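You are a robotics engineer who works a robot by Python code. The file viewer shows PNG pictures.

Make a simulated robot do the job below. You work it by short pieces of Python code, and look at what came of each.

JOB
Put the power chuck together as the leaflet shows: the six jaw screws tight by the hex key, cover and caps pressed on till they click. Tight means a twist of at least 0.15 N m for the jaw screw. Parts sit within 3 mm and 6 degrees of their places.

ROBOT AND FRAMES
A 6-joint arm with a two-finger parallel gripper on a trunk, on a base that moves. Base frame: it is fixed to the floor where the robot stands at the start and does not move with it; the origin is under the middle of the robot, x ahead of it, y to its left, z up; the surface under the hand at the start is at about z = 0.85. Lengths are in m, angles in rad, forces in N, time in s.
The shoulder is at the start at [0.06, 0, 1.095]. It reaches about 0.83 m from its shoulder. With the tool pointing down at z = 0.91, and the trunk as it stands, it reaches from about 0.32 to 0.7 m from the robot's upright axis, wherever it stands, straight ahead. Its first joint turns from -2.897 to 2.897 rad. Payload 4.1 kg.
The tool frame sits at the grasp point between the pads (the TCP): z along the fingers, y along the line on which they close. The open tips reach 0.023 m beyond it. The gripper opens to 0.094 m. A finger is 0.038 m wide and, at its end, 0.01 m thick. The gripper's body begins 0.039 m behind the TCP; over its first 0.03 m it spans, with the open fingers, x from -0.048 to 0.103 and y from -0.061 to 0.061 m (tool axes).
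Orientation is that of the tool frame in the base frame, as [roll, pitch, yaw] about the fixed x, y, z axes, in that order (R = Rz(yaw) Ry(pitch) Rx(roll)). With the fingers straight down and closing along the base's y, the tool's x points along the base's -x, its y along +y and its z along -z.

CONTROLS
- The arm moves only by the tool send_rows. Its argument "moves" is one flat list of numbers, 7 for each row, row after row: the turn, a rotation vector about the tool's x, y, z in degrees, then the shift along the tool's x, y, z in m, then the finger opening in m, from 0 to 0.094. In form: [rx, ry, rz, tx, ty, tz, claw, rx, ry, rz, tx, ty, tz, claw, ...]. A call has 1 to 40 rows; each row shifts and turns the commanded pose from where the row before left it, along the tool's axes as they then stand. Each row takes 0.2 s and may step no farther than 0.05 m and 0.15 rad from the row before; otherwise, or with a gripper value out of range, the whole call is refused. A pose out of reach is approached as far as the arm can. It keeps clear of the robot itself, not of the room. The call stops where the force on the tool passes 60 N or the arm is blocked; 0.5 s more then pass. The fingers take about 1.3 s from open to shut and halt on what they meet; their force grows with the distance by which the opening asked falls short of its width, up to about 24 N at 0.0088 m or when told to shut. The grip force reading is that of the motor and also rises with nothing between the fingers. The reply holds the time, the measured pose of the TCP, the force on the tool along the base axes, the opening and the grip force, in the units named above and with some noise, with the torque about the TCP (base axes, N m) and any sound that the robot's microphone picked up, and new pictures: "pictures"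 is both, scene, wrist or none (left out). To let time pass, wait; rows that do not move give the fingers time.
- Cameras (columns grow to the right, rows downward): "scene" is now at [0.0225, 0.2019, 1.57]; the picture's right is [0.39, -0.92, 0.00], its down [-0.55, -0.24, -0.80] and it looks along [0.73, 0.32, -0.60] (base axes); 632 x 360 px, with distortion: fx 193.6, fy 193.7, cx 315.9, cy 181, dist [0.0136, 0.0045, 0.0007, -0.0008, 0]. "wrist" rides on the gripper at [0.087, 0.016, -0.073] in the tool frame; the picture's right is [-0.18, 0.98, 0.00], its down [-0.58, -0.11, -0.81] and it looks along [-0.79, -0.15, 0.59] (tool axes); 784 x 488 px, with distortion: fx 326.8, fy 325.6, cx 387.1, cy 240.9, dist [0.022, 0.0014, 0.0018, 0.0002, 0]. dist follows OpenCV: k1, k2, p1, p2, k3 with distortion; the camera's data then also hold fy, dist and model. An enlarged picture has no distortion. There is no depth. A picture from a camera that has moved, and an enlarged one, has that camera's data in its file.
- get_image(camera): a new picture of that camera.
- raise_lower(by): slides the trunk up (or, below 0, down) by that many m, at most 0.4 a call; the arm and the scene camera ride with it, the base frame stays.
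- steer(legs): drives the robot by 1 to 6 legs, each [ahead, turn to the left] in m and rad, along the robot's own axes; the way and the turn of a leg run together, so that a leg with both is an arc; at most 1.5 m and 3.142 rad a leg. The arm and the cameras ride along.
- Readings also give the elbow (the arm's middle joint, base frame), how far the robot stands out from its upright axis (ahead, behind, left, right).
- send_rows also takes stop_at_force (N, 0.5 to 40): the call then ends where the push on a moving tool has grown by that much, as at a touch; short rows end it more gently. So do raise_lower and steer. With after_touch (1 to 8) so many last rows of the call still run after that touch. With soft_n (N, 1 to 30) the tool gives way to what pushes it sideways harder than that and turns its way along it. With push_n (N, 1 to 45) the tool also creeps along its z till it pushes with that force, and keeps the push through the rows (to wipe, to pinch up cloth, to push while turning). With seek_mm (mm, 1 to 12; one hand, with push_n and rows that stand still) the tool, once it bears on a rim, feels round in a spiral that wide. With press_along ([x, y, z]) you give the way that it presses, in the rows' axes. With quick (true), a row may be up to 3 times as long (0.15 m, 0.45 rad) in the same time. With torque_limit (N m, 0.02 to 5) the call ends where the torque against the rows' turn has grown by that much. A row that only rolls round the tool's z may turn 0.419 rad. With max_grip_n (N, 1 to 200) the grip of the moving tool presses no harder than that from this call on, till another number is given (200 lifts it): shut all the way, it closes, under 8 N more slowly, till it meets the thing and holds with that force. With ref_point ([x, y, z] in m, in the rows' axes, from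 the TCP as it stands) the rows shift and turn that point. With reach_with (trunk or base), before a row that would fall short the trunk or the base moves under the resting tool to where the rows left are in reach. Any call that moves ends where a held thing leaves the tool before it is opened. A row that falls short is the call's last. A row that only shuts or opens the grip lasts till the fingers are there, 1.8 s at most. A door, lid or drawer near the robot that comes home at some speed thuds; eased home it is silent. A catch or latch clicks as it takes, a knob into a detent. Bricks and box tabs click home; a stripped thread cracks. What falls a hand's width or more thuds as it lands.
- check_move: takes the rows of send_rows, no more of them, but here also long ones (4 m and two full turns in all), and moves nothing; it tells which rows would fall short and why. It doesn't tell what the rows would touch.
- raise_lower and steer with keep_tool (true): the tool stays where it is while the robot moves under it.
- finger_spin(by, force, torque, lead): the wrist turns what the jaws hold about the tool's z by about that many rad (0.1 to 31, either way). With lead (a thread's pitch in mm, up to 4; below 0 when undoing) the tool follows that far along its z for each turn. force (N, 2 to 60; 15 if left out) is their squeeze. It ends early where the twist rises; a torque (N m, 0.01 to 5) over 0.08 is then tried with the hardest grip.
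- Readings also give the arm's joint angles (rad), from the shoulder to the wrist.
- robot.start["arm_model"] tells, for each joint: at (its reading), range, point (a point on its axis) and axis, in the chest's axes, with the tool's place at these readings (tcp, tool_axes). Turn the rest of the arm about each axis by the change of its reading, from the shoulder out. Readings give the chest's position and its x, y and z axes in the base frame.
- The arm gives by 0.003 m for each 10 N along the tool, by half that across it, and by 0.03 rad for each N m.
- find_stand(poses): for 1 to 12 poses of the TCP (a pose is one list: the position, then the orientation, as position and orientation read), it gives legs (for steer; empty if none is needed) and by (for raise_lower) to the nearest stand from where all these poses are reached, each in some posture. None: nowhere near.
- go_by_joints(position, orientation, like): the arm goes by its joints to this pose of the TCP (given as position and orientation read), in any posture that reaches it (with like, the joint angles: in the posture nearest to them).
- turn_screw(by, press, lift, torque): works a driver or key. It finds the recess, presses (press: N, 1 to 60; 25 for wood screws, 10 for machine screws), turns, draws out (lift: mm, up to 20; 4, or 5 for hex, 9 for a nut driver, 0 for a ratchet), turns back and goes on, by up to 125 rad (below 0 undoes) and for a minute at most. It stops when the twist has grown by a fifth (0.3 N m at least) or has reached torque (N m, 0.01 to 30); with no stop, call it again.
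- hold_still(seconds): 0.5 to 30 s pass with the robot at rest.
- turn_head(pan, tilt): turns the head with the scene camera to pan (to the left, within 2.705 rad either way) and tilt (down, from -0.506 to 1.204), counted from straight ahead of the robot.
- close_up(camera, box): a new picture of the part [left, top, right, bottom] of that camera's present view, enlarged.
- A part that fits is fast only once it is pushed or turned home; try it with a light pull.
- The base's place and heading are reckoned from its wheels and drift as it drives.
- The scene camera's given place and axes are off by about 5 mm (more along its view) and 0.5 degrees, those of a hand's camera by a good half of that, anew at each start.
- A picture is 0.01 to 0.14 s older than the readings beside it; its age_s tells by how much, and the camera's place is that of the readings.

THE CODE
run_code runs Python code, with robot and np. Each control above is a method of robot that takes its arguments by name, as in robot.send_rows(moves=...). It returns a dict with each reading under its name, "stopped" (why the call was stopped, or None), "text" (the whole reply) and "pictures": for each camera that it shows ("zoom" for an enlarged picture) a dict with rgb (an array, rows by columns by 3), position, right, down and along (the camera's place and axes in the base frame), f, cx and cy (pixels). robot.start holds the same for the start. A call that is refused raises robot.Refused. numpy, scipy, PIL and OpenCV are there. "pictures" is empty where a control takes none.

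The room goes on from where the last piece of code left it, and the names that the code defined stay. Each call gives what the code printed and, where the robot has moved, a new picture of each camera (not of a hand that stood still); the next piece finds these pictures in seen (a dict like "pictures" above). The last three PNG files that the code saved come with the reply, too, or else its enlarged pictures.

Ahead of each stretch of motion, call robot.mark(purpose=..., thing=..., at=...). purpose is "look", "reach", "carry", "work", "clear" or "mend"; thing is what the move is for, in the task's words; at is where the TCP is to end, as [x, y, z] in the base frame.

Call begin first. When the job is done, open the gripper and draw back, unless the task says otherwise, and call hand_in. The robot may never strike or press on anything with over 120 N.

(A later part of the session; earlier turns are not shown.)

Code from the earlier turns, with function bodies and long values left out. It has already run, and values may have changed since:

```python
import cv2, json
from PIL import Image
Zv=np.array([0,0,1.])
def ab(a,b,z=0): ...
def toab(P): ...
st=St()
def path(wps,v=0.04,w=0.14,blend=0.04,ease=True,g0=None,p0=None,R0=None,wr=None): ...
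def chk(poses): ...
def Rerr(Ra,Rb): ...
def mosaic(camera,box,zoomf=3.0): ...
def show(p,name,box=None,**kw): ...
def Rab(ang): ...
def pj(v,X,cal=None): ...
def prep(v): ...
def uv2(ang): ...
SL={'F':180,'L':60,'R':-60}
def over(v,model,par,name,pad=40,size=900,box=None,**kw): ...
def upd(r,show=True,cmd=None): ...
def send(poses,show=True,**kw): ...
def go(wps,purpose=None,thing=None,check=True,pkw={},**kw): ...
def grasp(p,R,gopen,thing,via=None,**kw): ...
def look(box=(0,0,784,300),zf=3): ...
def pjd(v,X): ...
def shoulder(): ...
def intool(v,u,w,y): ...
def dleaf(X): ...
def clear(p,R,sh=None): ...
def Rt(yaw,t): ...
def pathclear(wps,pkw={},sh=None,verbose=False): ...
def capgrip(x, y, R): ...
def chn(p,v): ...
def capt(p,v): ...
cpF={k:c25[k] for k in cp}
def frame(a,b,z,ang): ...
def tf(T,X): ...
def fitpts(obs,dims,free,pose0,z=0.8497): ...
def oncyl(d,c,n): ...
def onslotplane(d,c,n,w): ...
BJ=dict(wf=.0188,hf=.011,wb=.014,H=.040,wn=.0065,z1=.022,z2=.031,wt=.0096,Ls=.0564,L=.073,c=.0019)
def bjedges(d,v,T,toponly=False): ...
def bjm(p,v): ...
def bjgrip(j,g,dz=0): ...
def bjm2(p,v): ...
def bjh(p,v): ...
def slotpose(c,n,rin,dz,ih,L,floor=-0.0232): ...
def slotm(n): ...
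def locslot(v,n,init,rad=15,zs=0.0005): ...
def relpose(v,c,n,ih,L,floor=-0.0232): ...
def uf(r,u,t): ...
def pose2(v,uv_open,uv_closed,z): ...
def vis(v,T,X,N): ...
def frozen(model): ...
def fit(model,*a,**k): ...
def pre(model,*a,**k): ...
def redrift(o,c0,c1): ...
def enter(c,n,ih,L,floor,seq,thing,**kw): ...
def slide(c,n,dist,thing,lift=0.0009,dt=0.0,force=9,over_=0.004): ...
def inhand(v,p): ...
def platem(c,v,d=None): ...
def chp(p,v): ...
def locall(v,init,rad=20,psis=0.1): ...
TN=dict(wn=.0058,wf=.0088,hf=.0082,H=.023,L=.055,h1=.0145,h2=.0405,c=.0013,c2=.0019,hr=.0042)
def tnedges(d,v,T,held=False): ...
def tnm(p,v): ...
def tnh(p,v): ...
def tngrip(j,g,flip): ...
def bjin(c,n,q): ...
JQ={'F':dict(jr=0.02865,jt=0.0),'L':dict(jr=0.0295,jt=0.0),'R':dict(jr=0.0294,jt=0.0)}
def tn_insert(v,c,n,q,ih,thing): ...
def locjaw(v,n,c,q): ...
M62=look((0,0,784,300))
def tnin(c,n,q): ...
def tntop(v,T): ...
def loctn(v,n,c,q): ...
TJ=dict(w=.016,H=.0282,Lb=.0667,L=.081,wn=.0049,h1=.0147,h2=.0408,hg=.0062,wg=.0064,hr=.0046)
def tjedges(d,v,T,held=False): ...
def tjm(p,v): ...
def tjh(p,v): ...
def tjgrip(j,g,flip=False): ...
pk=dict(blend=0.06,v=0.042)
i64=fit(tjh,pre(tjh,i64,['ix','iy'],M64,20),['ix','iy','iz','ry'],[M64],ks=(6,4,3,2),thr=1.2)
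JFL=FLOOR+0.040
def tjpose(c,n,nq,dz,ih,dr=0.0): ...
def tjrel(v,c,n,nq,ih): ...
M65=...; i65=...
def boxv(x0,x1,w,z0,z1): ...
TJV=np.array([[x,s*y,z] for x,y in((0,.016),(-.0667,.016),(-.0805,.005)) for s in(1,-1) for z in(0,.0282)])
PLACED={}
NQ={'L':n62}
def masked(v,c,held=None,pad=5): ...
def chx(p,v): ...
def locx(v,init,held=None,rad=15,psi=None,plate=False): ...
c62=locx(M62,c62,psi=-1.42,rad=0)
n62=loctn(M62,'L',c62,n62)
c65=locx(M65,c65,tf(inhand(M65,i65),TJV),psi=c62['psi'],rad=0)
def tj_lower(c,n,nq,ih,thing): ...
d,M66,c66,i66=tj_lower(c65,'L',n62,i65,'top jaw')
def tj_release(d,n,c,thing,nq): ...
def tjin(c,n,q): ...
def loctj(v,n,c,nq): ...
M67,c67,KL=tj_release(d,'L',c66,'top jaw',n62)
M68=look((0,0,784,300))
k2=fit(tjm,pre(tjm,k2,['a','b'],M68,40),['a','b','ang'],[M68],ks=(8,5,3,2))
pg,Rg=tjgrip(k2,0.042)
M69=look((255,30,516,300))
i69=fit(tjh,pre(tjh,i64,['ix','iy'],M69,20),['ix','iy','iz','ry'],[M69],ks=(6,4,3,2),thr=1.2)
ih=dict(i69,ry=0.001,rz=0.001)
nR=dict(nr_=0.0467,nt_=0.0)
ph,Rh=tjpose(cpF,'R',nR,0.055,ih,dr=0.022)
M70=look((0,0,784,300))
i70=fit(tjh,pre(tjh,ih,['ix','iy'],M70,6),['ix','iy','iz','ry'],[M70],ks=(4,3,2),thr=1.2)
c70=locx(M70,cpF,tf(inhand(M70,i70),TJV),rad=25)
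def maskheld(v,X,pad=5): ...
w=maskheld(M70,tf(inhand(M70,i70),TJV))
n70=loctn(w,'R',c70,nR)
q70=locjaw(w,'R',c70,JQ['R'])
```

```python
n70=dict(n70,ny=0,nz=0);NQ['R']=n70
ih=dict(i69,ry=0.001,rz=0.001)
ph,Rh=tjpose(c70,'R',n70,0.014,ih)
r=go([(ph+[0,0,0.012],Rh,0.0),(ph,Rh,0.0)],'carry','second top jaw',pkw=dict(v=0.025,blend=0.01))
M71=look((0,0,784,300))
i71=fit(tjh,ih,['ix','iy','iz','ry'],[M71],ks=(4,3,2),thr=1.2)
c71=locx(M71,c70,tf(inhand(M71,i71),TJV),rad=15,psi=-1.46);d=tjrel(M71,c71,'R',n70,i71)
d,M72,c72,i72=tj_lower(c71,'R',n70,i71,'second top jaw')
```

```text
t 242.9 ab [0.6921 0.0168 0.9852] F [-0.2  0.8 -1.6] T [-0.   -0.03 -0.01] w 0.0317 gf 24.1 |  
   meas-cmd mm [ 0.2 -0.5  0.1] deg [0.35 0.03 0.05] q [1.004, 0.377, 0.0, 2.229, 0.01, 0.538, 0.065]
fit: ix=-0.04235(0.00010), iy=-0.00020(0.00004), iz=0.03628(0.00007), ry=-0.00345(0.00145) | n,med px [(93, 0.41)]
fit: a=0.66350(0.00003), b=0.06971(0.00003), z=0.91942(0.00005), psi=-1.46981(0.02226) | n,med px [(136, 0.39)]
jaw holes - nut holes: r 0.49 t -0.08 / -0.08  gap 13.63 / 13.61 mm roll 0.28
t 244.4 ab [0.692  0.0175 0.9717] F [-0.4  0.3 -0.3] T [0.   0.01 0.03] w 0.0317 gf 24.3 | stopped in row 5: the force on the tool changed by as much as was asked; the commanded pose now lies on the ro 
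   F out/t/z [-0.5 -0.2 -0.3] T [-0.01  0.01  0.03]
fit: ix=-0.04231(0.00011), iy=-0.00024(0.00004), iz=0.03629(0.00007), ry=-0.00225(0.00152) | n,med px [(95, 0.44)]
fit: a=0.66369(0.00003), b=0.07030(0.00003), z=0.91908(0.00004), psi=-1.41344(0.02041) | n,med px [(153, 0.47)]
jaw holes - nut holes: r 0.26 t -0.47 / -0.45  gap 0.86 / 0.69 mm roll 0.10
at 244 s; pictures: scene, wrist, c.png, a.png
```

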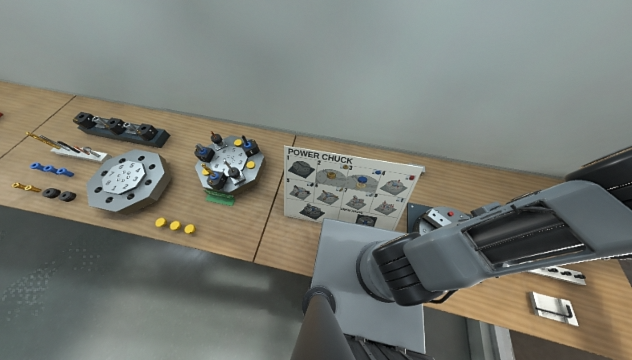

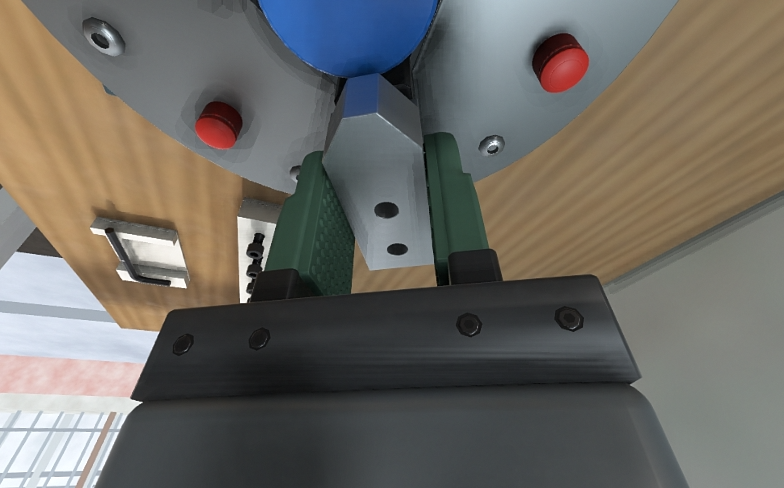

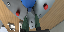

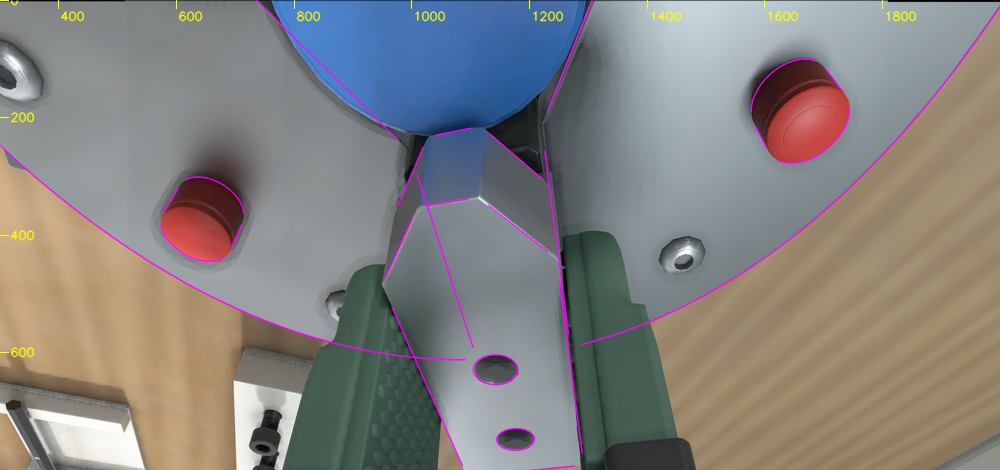

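```python
u,t=uv2(SL['R']-1.46);st.p=st.p-t*0.0003  # bias the next target by +0.3 mm sideways
st.p=st.p+t*0.0003
def tj_release(d,n,c,thing,nq):
    u,t=uv2(SL[n]+c['psi']);p0=st.p-u*d[0]*0.9-t*d[1]*0.6-Zv*(max(d[2]-0.0005,0)+0.0003)
    r=send([(p0,st.R,0.0),(p0,st.R,0.0)]);uf(r,u,t)
    robot.mark(purpose='clear',thing=thing,at=[float(x) for x in st.p+[0,0,0.04]])
    r=send([(st.p,st.R,0.046)],show=False)
    r=go([(st.p+[0,0,0.04],st.R,0.05)],check=False)
    PLACED[n]=nq
    v=look((0,0,784,300));c2=locx(v,c,psi=c['psi'],rad=12)
    q=loctj(v,n,c2,nq);return v,c2,q
M73,c73,KR=tj_release(d,'R',c72,'second top jaw',n70)
k1=dict(a=0.947,b=0.121,z=0.8497,ang=-90)
k1=fit(tjm,pre(tjm,k1,['a','b'],M62,30),['a','b','ang'],[M62],ks=(8,5,3))
pg,Rg=tjgrip(k1,0.040,True);print(toab(pg))
wps=[(ab(0.82,0.06,1.025),Rab(195),0.05),(pg+[0,0,0.07],Rg,0.05),(pg+[0,0,0.055],Rg,0.05)]
if pathclear(wps,pk)>20:
    r=go(wps,'reach','last top jaw',pkw=pk)
    M74=look((0,0,784,300))
    k1=fit(tjm,pre(tjm,k1,['a','b'],M74,40),['a','b','ang'],[M74],ks=(8,5,3,2))
    over(M74,tjm,k1,'a.png',size=500,pad=60)
```

```text
t 244.9 ab [0.6938 0.0181 0.9729] F [-0.4 -0.4  0.8] T [0.04 0.06 0.02] w 0.0317 gf 24.4 |  
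   F out/t/z [ 0.1 -0.5  0.8] T [-0.03  0.06  0.02]
t 246.6 ab [0.6928 0.0183 1.0118] F [-0.1  0.2  0.5] T [-0.04 -0.03  0.02] w 0.0502 gf 0.0 |  
   meas-cmd mm [ 0.7 -0.1  0.7] deg [0.03 0.05 0.  ] q [0.998, 0.3, 0.0, 2.232, 0.003, 0.606, 0.075]
fit: a=0.66371(0.00003), b=0.07033(0.00003), z=0.91951(0.00006), psi=-1.39297(0.02305) | n,med px [(141, 0.45)]
fit: ro=0.10213(0.00006), kt=0.00028(0.00008), kz=0.00048(0.00010), ky=-0.27243(0.08405) | n,med px [(118, 0.57)]
   jaw vs nut: r 0.51 t 0.07 z 0.48 mm
fit: a=0.94622(0.00020), b=0.12058(0.00006), ang=-90.88373(0.32091) | n,med px [(101, 0.43)]
[0.9468 0.1606 0.8862]
rows 21 min clearance [forearm,hand,gripper,wall] mm [103. 118. 111.  43.] at rows [20 15 14 20]
t 251.2 ab [0.9475 0.1596 0.9403] F [-0.3 -0.2  0.1] T [0.04 0.   0.03] w 0.0502 gf 0.0 |  
   meas-cmd mm [ 0.7 -1.  -0.9] deg [-0.4   0.05 -0.1 ] q [0.332, 0.742, 0.0, 1.744, -0.012, 0.658, -1.868]
fit: a=0.94609(0.00005), b=0.12224(0.00003), ang=-90.78865(0.07297) | n,med px [(120, 0.36)]
at 251 s; pictures: scene, wrist, c.png, a.png
```

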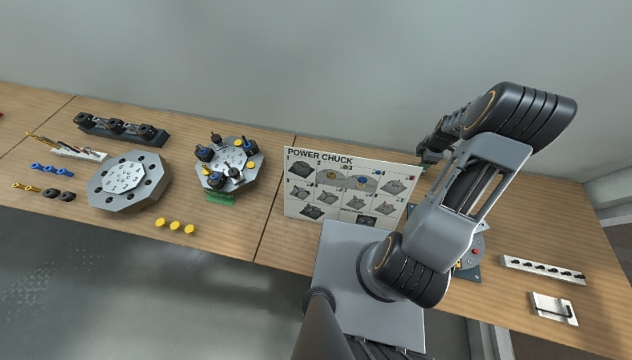

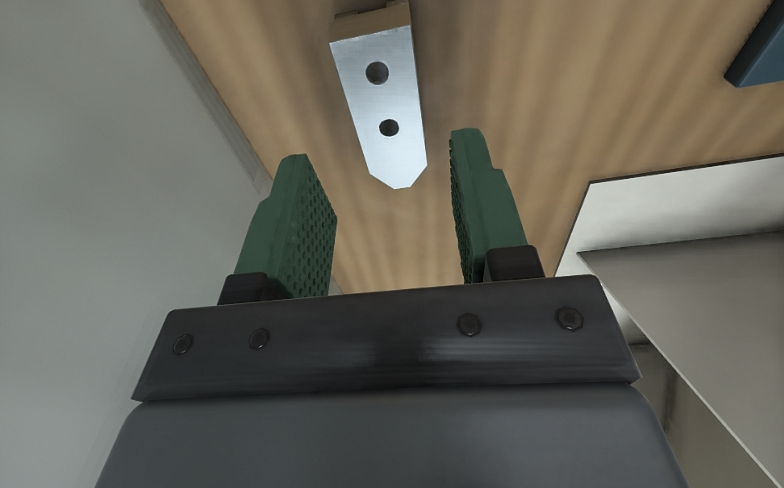

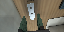

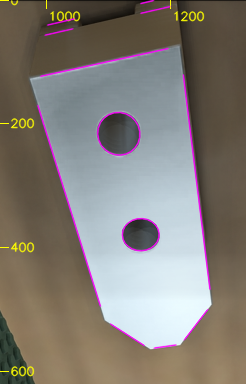

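```python
import inspect
pg,Rg=tjgrip(k1,0.040,True)
print(toab(pg),toab(st.p),Rerr(Rg,st.R))
r=grasp(pg,Rg,0.046,'last top jaw')
v=look((0,0,784,300))
ihF=fit(tjh,pre(tjh,dict(ix=0.040,iy=0,iz=0.0365,rx=0,ry=0,rz=0,flip=1),['ix','iy'],v,12),['ix','iy','iz','ry'],[v],ks=(5,3,2),thr=1.2)
print(ihF)
over(v,tjh,ihF,'a.png',size=1000,gamma=0.8,pad=150)
```

```text
[0.9466 0.1622 0.8862] [0.9475 0.1598 0.9403] [-0.4211  0.0967 -0.2234]
t 253.4 ab [0.9464 0.1618 0.8863] F [ 0.2 -0.8 -0.6] T [-0.06  0.03  0.05] w 0.0319 gf 24.0 |  
fit: ix=0.04050(0.00007), iy=0.00006(0.00004), iz=0.03579(0.00010), ry=0.00452(0.00124) | n,med px [(104, 0.47)]
{'ix': np.float64(0.04050115174303019), 'iy': np.float64(5.9179930940313366e-05), 'iz': np.float64(0.03579010182398767), 'rx': 0, 'ry': np.float64(0.00452324646185501), 'rz': 0, 'flip': 1}
at 253 s; pictures: scene, wrist, c.png, a.png
```

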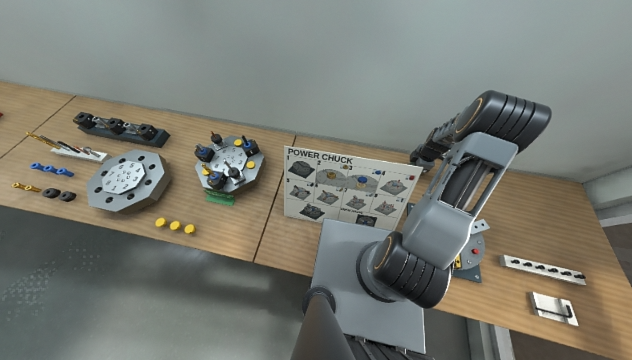

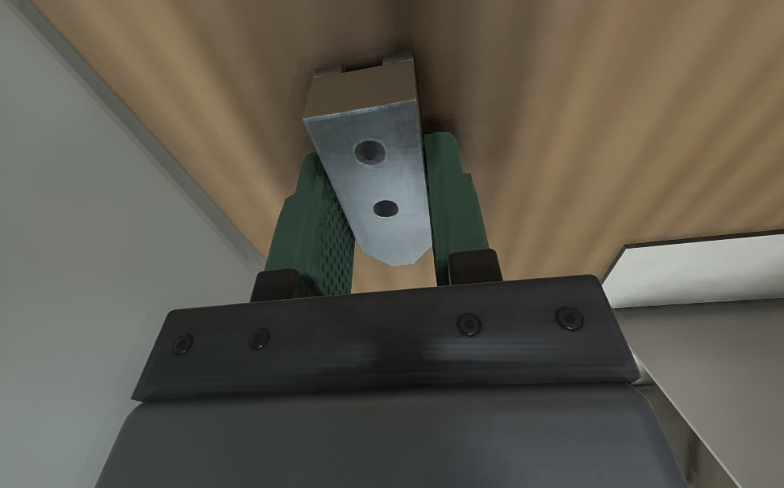

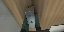

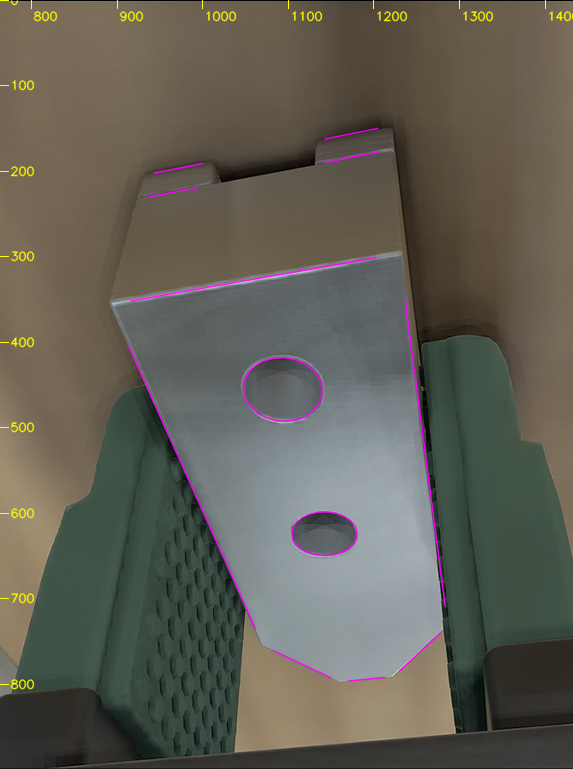

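```python
print(st.r['robot x, y, heading'], toab(np.array(st.r['chest position'])))
wps=[(st.p+[0,0,0.06],st.R,0.0),(ab(0.875,0.125,1.10),Rab(-130),0.0),(ab(0.83,0.20,1.21),Rab(178.5),0.0)]
pathclear(wps,pk,verbose=True)
chk(path(wps,**pk))
print(pk)
```

```text
[0.2637, 0.4688, 0.443] [0.4418 0.3112 1.1565]
rows 14 min clearance [forearm,hand,gripper,wall] mm [ 91. 111.  91.  43.] at rows [0 4 6 0]
[[ 91. 104. 114. 125. 140. 156. 170. 179. 187. 195. 206. 217. 228. 234.]
 [132. 128. 121. 114. 111. 115. 120. 123. 125. 129. 136. 145. 154. 159.]
 [152. 132. 113. 101.  96.  93.  91.  92.  92.  95. 102. 114. 127. 134.]
 [ 43.  46.  56.  68.  81.  95. 107. 118. 125. 131. 139. 148. 156. 159.]]
every row is in reach
{'blend': 0.06, 'v': 0.042}
at 253 s; pictures: scene, wrist
```

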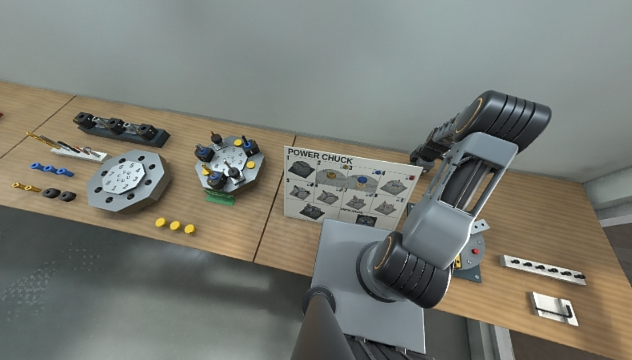

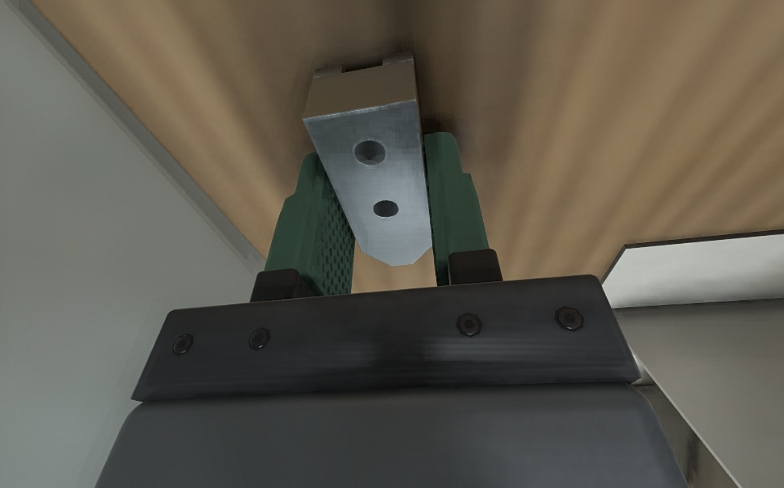

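```python
sF=mosaic('scene',(490,235,600,335),6)
show(sF,'a.png',size=1200)
r=go(wps,'carry','last top jaw',pkw=pk)
sF2=mosaic('scene',(380,190,600,335),6)
show(sF2,'b.png',size=1300)
```

```text
t 256.6 ab [0.8303 0.2003 1.2109] F [ 0.6  0.8 -1.8] T [ 0.   -0.02  0.  ] w 0.0319 gf 23.9 |  
   meas-cmd mm [0.3 0.3 0.9] deg [-0.26  0.07  0.16] q [0.332, -0.056, 0.0, 1.981, -0.003, 1.216, -0.302]
at 257 s; pictures: scene, wrist, a.png, b.png
```

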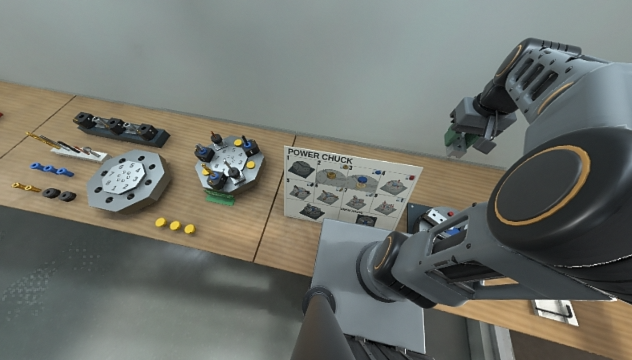

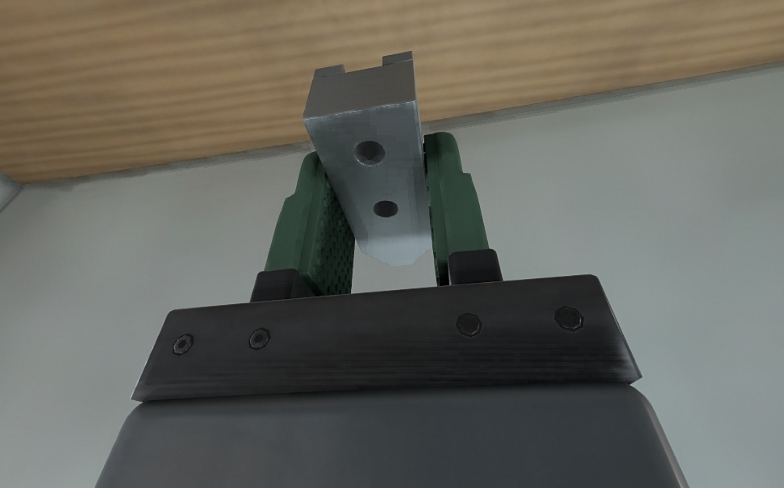

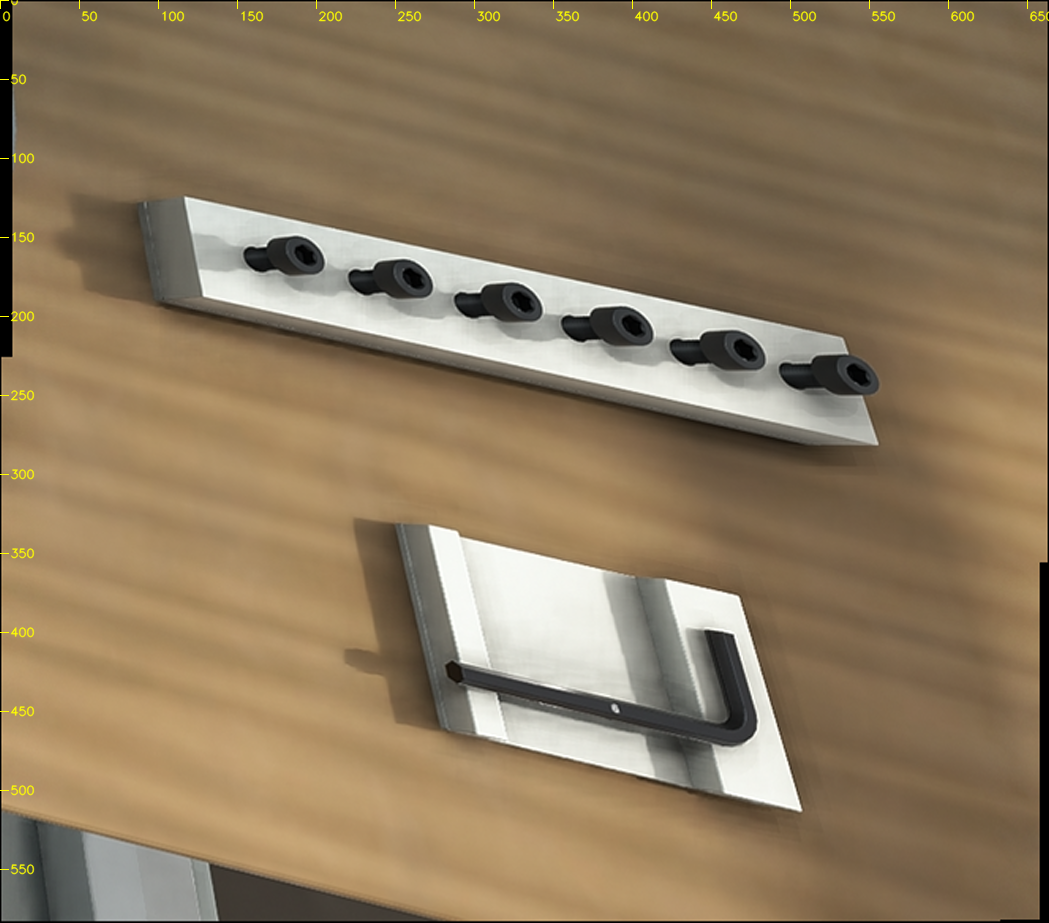

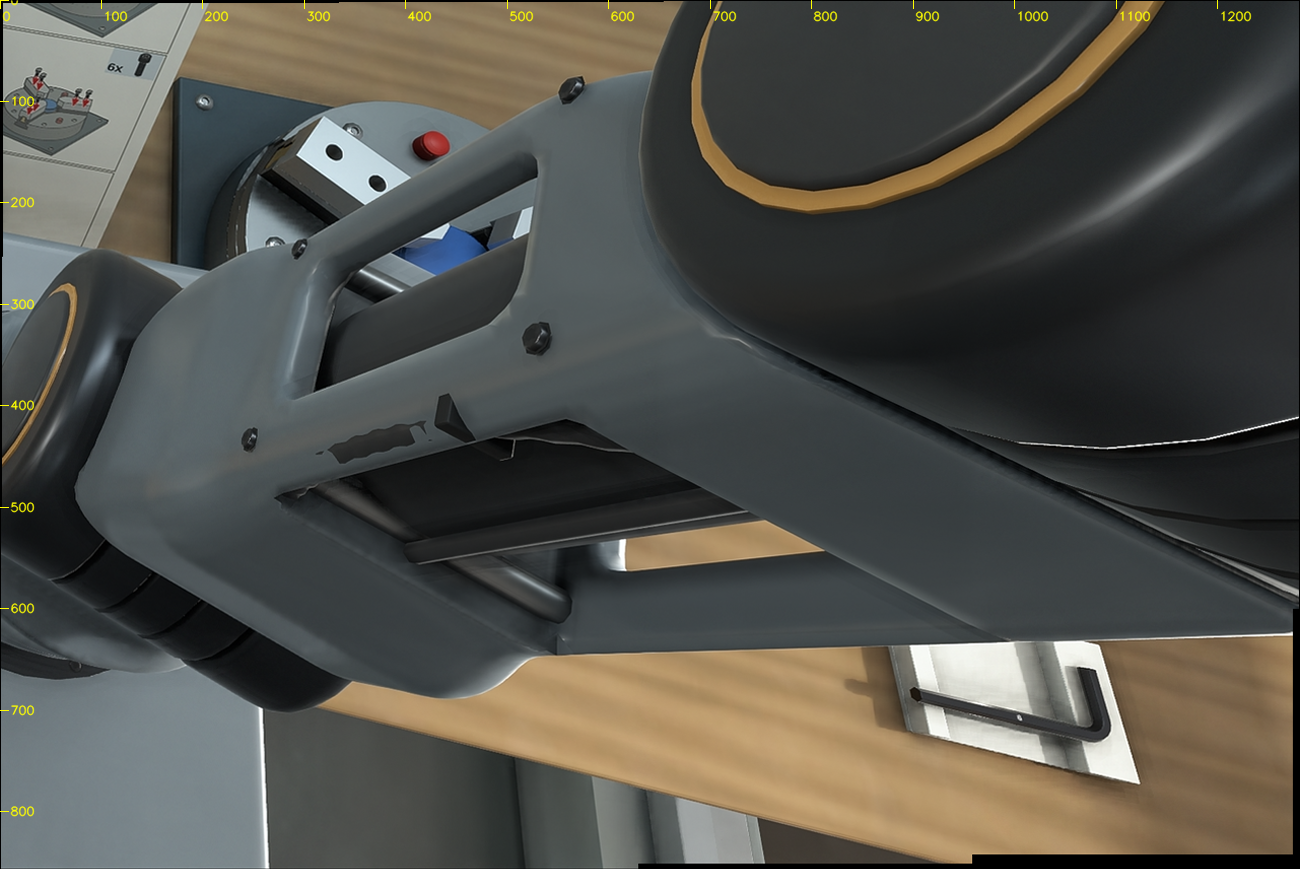

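```python
robot.mark(purpose='carry',thing='last top jaw',at=[float(x) for x in ab(0.583,-0.14,1.21)])
r=upd(robot.steer(legs=[[-0.15,0],[-0.09,1.443],[-0.29,0],[0,-1.448]]))
print(r['robot x, y, heading'], toab(np.array(r['chest position'])), r['stands out'])
Image.fromarray(np.zeros((8,8,3),np.uint8)).save('c.png')
```

```text
t 267.1 ab [ 0.5828 -0.1372  1.2109] F [ 0.3 -0.7 -1.4] T [ 0.01 -0.    0.02] w 0.0319 gf 24.2 |  
[0.1852, 0.0539, 0.45] [ 0.1927 -0.0295  1.1569] [0.437, 0.26, 0.29, 0.268]
at 267 s; pictures: scene, wrist, c.png
```

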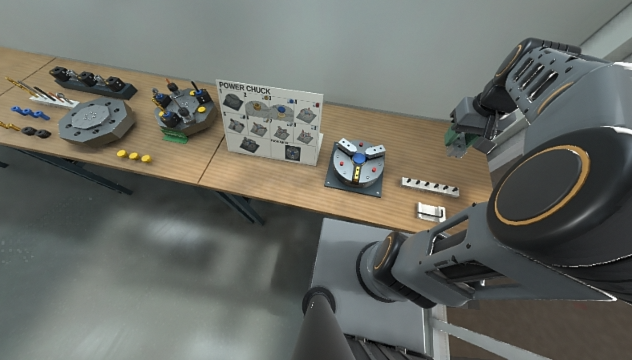

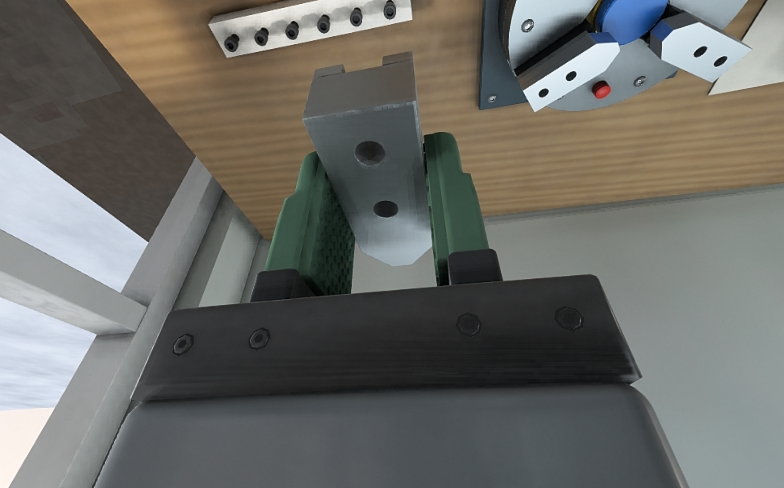

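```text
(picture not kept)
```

```python
sC=mosaic('scene',(315,130,470,230),6)
vC0=look((180,0,784,130))
PLACED_=dict(PLACED)
cC=dict(cpF)
q=pre(chp,cC,['a','b'],sC,25);print(q)
cS=fit(chp,q,['a','b','z','psi'],[sC],ks=(5,3,2),prior={'z':(0.9197,0.0002),'psi':(cC['psi'],0.6)})
over(sC,chp,cS,'a.png',size=1300,box=[0,0,sC['rgb'].shape[1],sC['rgb'].shape[0]])
over(vC0,chp,cS,'b.png',size=1600,box=[0,0,vC0['rgb'].shape[1],vC0['rgb'].shape[0]])
```

```text
{'a': np.float64(0.6604698256687073), 'b': np.float64(0.07401112348566599), 'z': 0.9197, 'psi': -1.47, 'R': 0.105, 'w': np.float64(0.014852611314099727), 'h': np.float64(0.030035091809215285)}
fit: a=0.66100(0.00014), b=0.07393(0.00008), z=0.91992(0.00018), psi=-1.16999(0.06346) | n,med px [(293, 0.27)]
at 267 s; pictures: c.png, a.png, b.png
```

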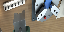

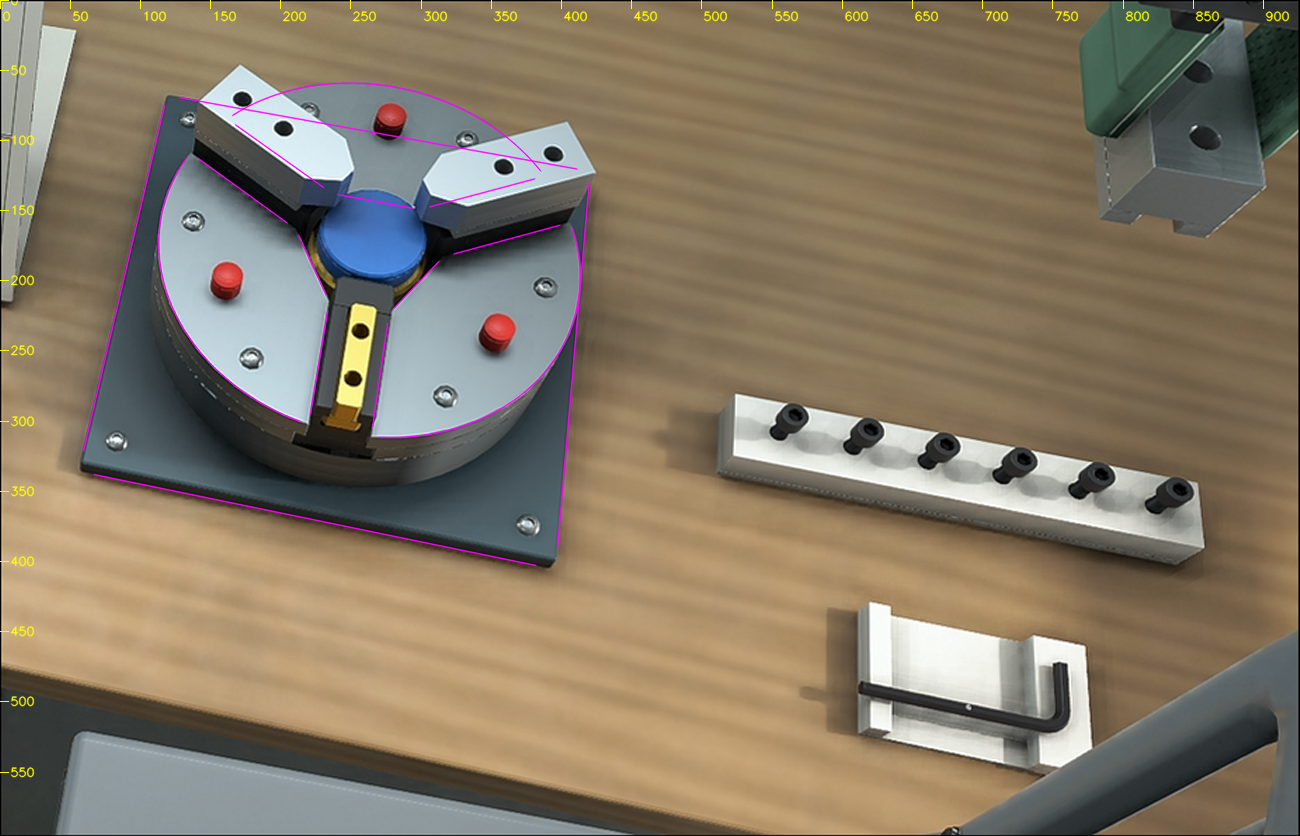

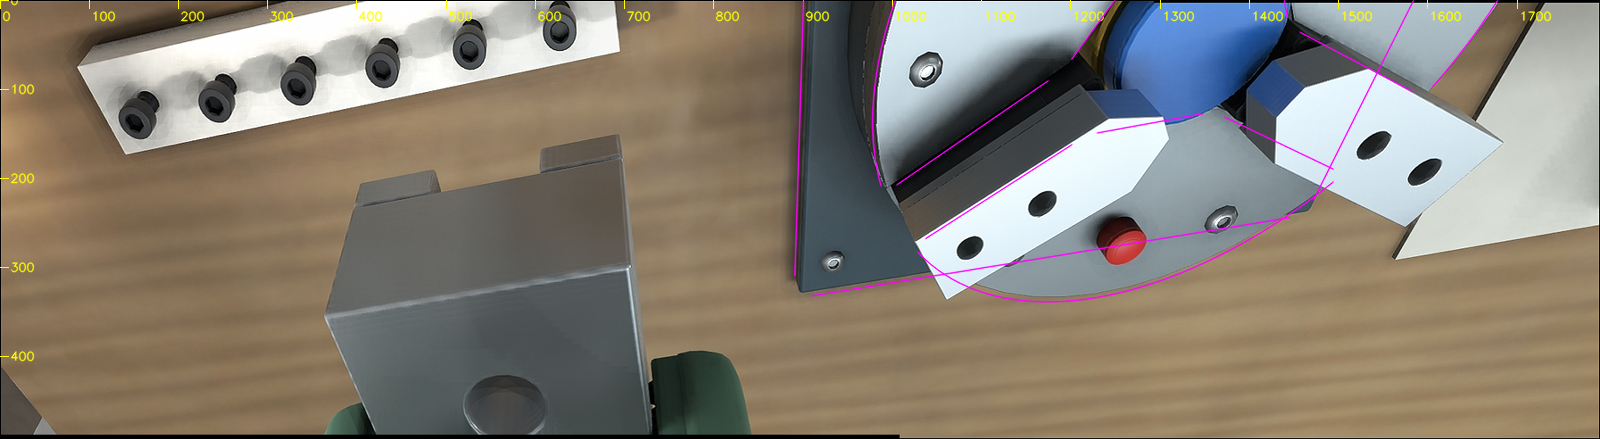

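```python
cW=locx(vC0,cS,tf(inhand(vC0,ihF),TJV),rad=15,psi=-1.2,plate=True)
nF=loctn(sC,'F',cS,dict(nr_=0.0458,nt_=0.0003))
over(sC,lambda p,vv:tntop(vv,tnin(cS,'F',p)),nF,'a.png',size=700,pad=60)
print(nF)
```

```text
fit: a=0.66049(0.00026), b=0.07594(0.00017), z=0.91750(0.00038), psi=-1.20310(0.05149) | n,med px [(128, 0.4)]
fit: nr_=0.04621(0.00021), nt_=0.00019(0.00019), nz=0.00000(0.00020), ny=-0.07263(0.30759) | n,med px [(86, 0.33)]
{'nr_': np.float64(0.046207263052173195), 'nt_': np.float64(0.00018745753844616778), 'nz': np.float64(4.297153432113242e-07), 'ny': np.float64(-0.07262562061774831)}
at 267 s; pictures: a.png
```

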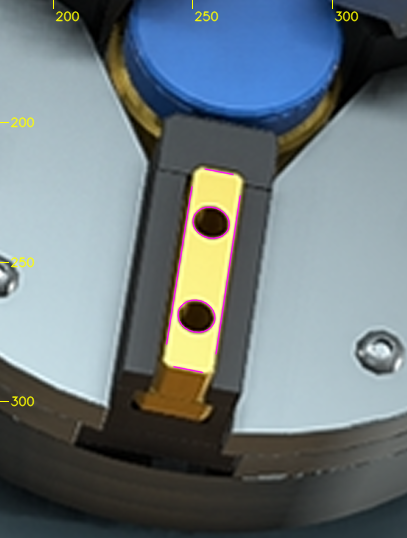

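```python
cC=dict(cS,a=0.6607,b=0.0750,z=0.9197,psi=-1.19)
nF0=dict(nr_=0.0460,nt_=0.0002,nz=0,ny=0)
ih=dict(ihF,ry=0.001,rz=0.001)
pF,RF=tjpose(cC,'F',nF0,0.0,ih);u,t=uv2(SL['F']+cC['psi'])
pv=pF+t*0.036+Zv*0.036
print(toab(pF),toab(pv))
wps=[(pv+t*0.03+Zv*0.04,RF,0.0),(pv,RF,0.0)]
pathclear(wps,pk)
r=go(wps,'carry','last top jaw',pkw=pk)
v=look((0,0,784,300))
i2=fit(tjh,ihF,['ix','iy','iz','ry'],[v],ks=(4,3,2),thr=1.2)
c2=locx(v,cC,tf(inhand(v,i2),TJV),psi=cC['psi'],rad=20)
n2=loctn(maskheld(v,tf(inhand(v,i2),TJV)),'F',c2,nF0)
over(v,lambda p,vv:chx(c2,vv)+tjh(i2,vv)+tntop(vv,tnin(c2,'F',n2)),c2,'a.png',size=1300,gamma=0.8,box=[300,0,2200,850])
```

```text
[0.6   0.076 0.971] [0.5992 0.0401 1.007 ]
rows 8 min clearance [forearm,hand,gripper,wall] mm [246. 220. 191. 390.] at rows [7 7 7 7]
t 269.1 ab [0.5997 0.0388 1.0059] F [ 0.3  0.1 -1.8] T [-0.   -0.01  0.02] w 0.0319 gf 23.6 |  
   meas-cmd mm [ 0.5 -1.3 -1.1] deg [-0.28  0.13 -0.09] q [-0.182, 0.326, 0.0, 2.217, -0.005, 0.6, 0.22]
fit: ix=0.04050(0.00008), iy=0.00005(0.00003), iz=0.03550(0.00012), ry=0.00771(0.00133) | n,med px [(103, 0.51)]
fit: a=0.65908(0.00005), b=0.07418(0.00004), z=0.92003(0.00008), psi=-1.25234(0.04247) | n,med px [(122, 0.39)]
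fit: nr_=0.04657(0.00009), nt_=0.00007(0.00006), nz=-0.00005(0.00016), ny=-0.42085(0.10771) | n,med px [(81, 0.38)]
at 269 s; pictures: scene, wrist, c.png, a.png
```

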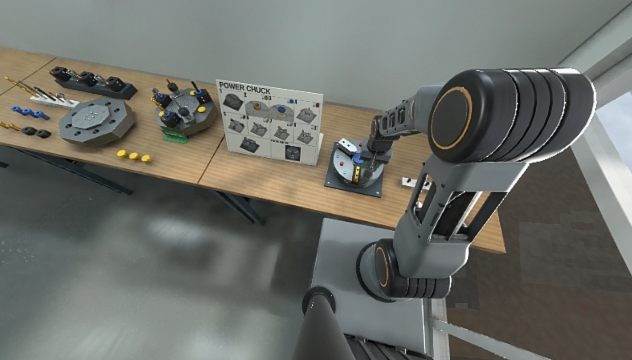

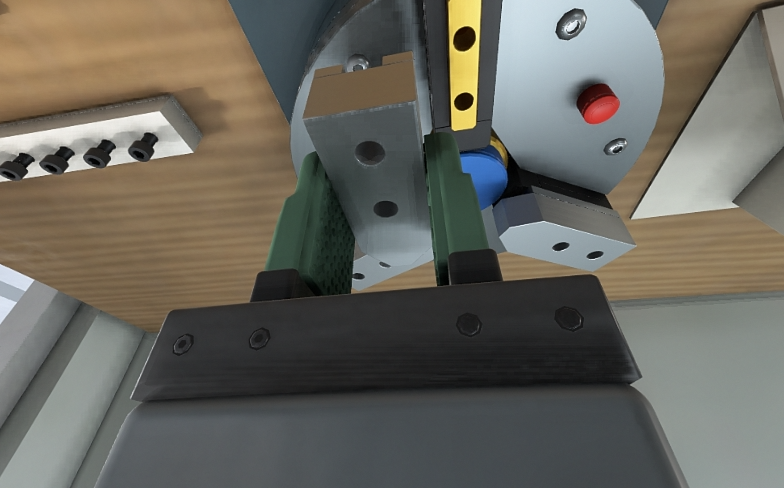

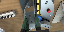

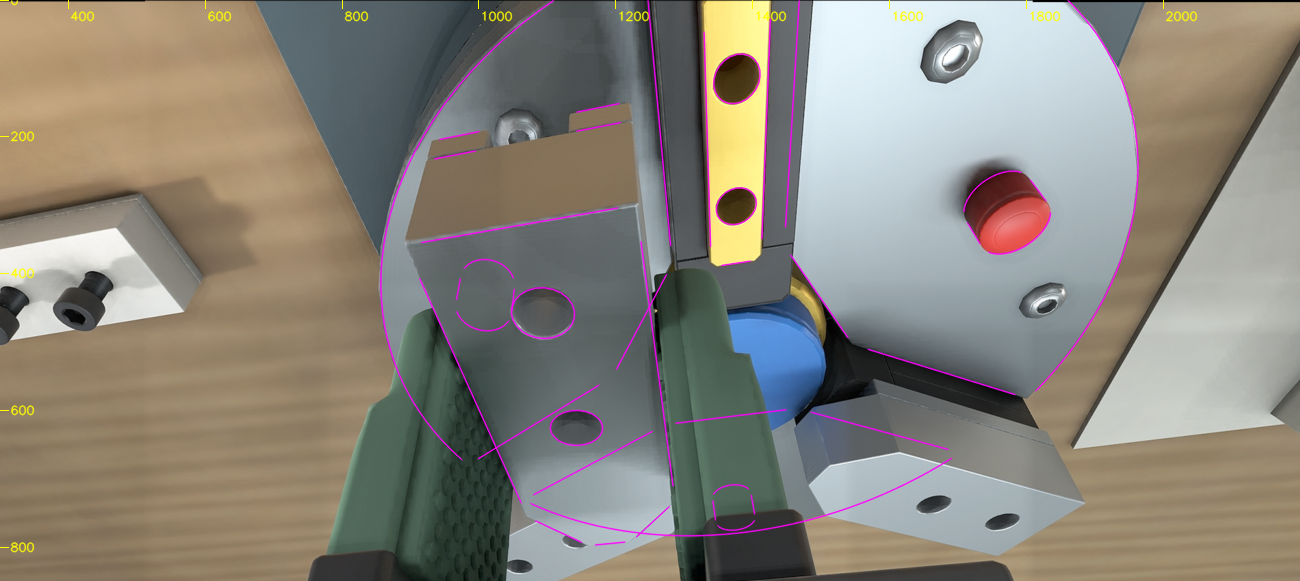

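```python
NQ['F']=dict(nr_=0.04645,nt_=0.0001,nz=0,ny=0)
cC=dict(c2,psi=-1.25);ih=dict(i2,ry=0.001,rz=0.001)
p1,R1=tjpose(cC,'F',NQ['F'],0.014,ih)
r=go([(p1+Zv*0.014+t*0.006,R1,0.0),(p1,R1,0.0)],'carry','last top jaw',pkw=dict(v=0.02,blend=0.012))
v=look((0,0,784,300))
i2=fit(tjh,i2,['ix','iy','iz','ry'],[v],ks=(4,3,2),thr=1.2)
c2=locx(v,cC,tf(inhand(v,i2),TJV),psi=cC['psi'],rad=15)
d=tjrel(v,c2,'F',NQ['F'],i2)
over(v,lambda p,vv:chx(c2,vv)+tjh(i2,vv)+tntop(vv,tnin(c2,'F',NQ['F'])),c2,'a.png',size=1300,gamma=0.8,box=[300,0,2200,850])
```

```text
t 270.3 ab [0.5986 0.0765 0.9851] F [ 0.  -0.1 -1.8] T [ 0.   -0.01 -0.01] w 0.0319 gf 23.9 |  
   meas-cmd mm [0.6 1.1 0.1] deg [ 0.54 -0.01  0.02] q [-0.278, 0.394, 0.0, 2.199, 0.01, 0.539, 0.304]
fit: ix=0.04029(0.00008), iy=-0.00008(0.00004), iz=0.03574(0.00011), ry=0.00678(0.00133) | n,med px [(103, 0.63)]
fit: a=0.65953(0.00003), b=0.07417(0.00002), z=0.92015(0.00005), psi=-1.36132(0.02734) | n,med px [(189, 0.35)]
jaw holes - nut holes: r -0.14 t -0.78 / -0.87  gap 13.52 / 13.48 mm roll -0.45
at 270 s; pictures: scene, wrist, c.png, a.png
```

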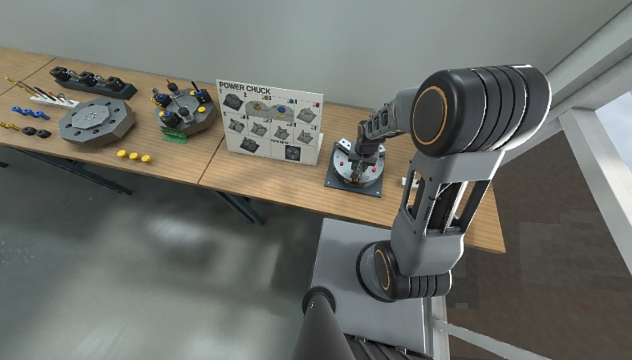

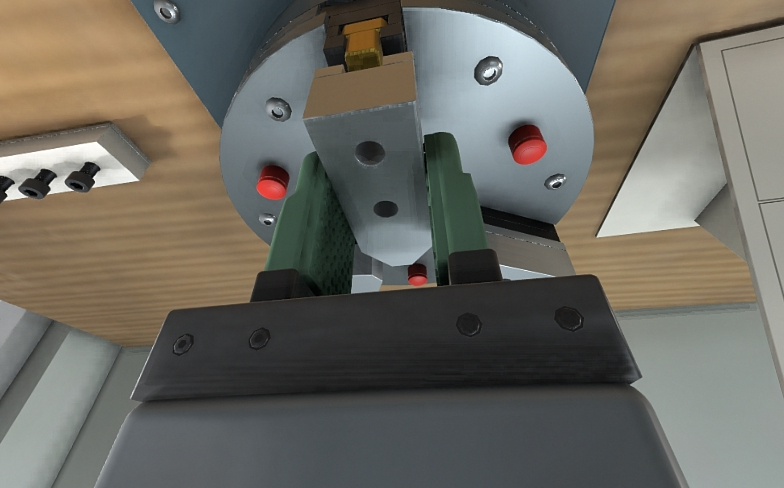

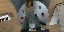

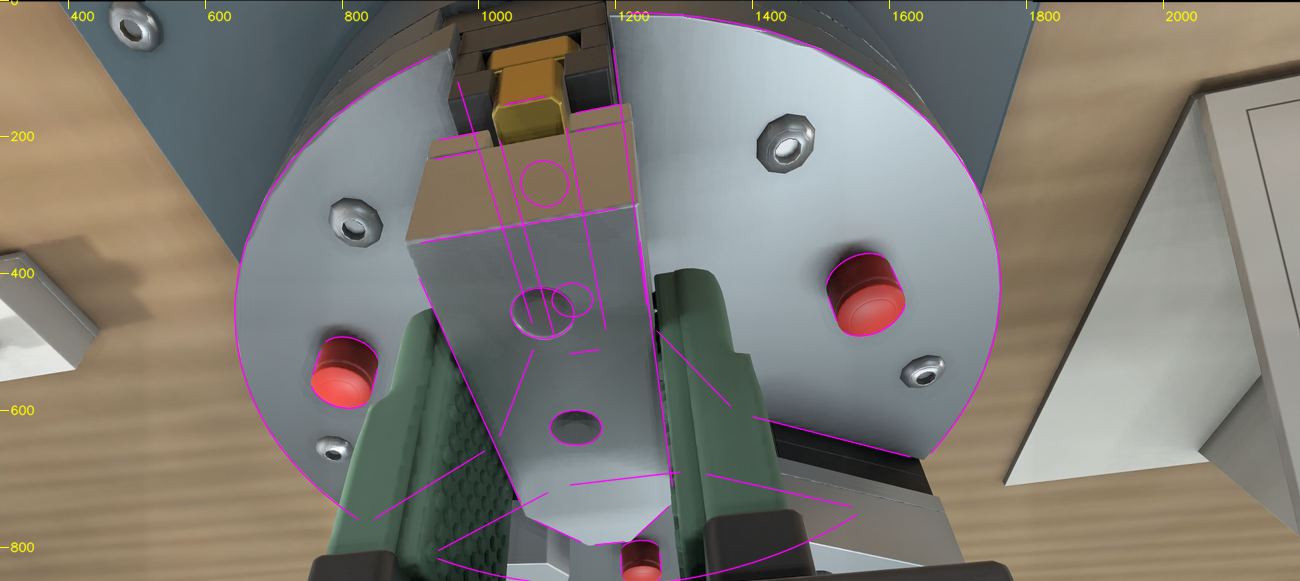

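```python
d,v,c3,i3=tj_lower(c2,'F',NQ['F'],i2,'last top jaw')
```

```text
t 272.1 ab [0.5983 0.075  0.9721] F [-0.4 -0.2 -1.8] T [ 0.01  0.02 -0.01] w 0.0319 gf 23.7 | stopped in row 6: the force on the tool changed by as much as was asked; the commanded pose now lies on the ro 
   F out/t/z [ 0.4  0.2 -1.8] T [-0.01 -0.02 -0.01]
fit: ix=0.04033(0.00008), iy=-0.00001(0.00004), iz=0.03567(0.00011), ry=0.00718(0.00130) | n,med px [(104, 0.56)]
fit: a=0.65963(0.00004), b=0.07385(0.00002), z=0.91985(0.00004), psi=-1.37902(0.02800) | n,med px [(156, 0.34)]
jaw holes - nut holes: r 0.32 t 0.29 / 0.21  gap 0.60 / 0.38 mm roll 0.20
at 272 s; pictures: scene, wrist, c.png, a.png
```

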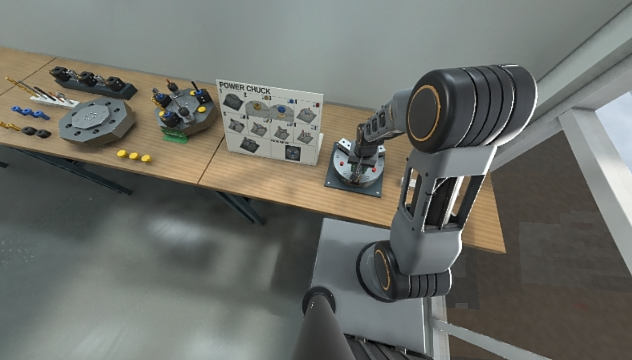

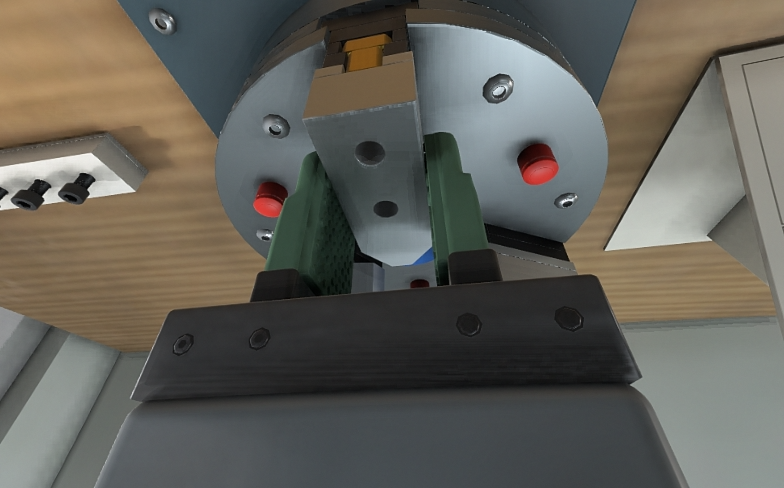

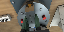

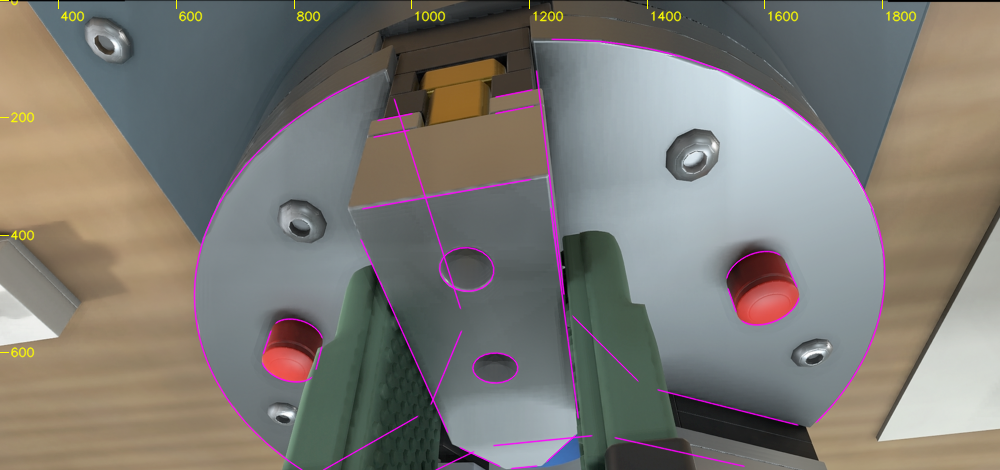

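```python
v,c4,KF=tj_release(d,'F',c3,'last top jaw',NQ['F'])
vFtop=v
over(v,lambda p,vv:chx(c4,vv)+tjedges(TJ,vv,tjin(c4,'F',KF)),c4,'a.png',size=1300,gamma=0.8,box=[0,0,2200,850])
```

```text
t 272.5 ab [0.5985 0.0751 0.9721] F [-0.8  0.  -0.2] T [-0.01 -0.03  0.01] w 0.0319 gf 23.6 |  
   F out/t/z [ 0.8 -0.  -0.2] T [0.01 0.03 0.01]
t 274.2 ab [0.5985 0.075  1.0123] F [-0.6  0.7 -0.1] T [-0.   -0.01  0.01] w 0.05 gf 0.0 |  
   meas-cmd mm [ 0.2 -0.4  0.9] deg [ 0.08 -0.05  0.04] q [-0.279, 0.328, 0.0, 2.189, -0.005, 0.627, 0.318]
fit: a=0.65933(0.00004), b=0.07423(0.00002), z=0.92003(0.00006), psi=-1.39538(0.02775) | n,med px [(222, 0.39)]
fit: ro=0.10078(0.00006), kt=-0.00001(0.00005), kz=0.00036(0.00010), ky=-0.05125(0.07386) | n,med px [(121, 0.4)]
   jaw vs nut: r -0.87 t -0.11 z 0.36 mm
at 274 s; pictures: scene, wrist, c.png, a.png
```

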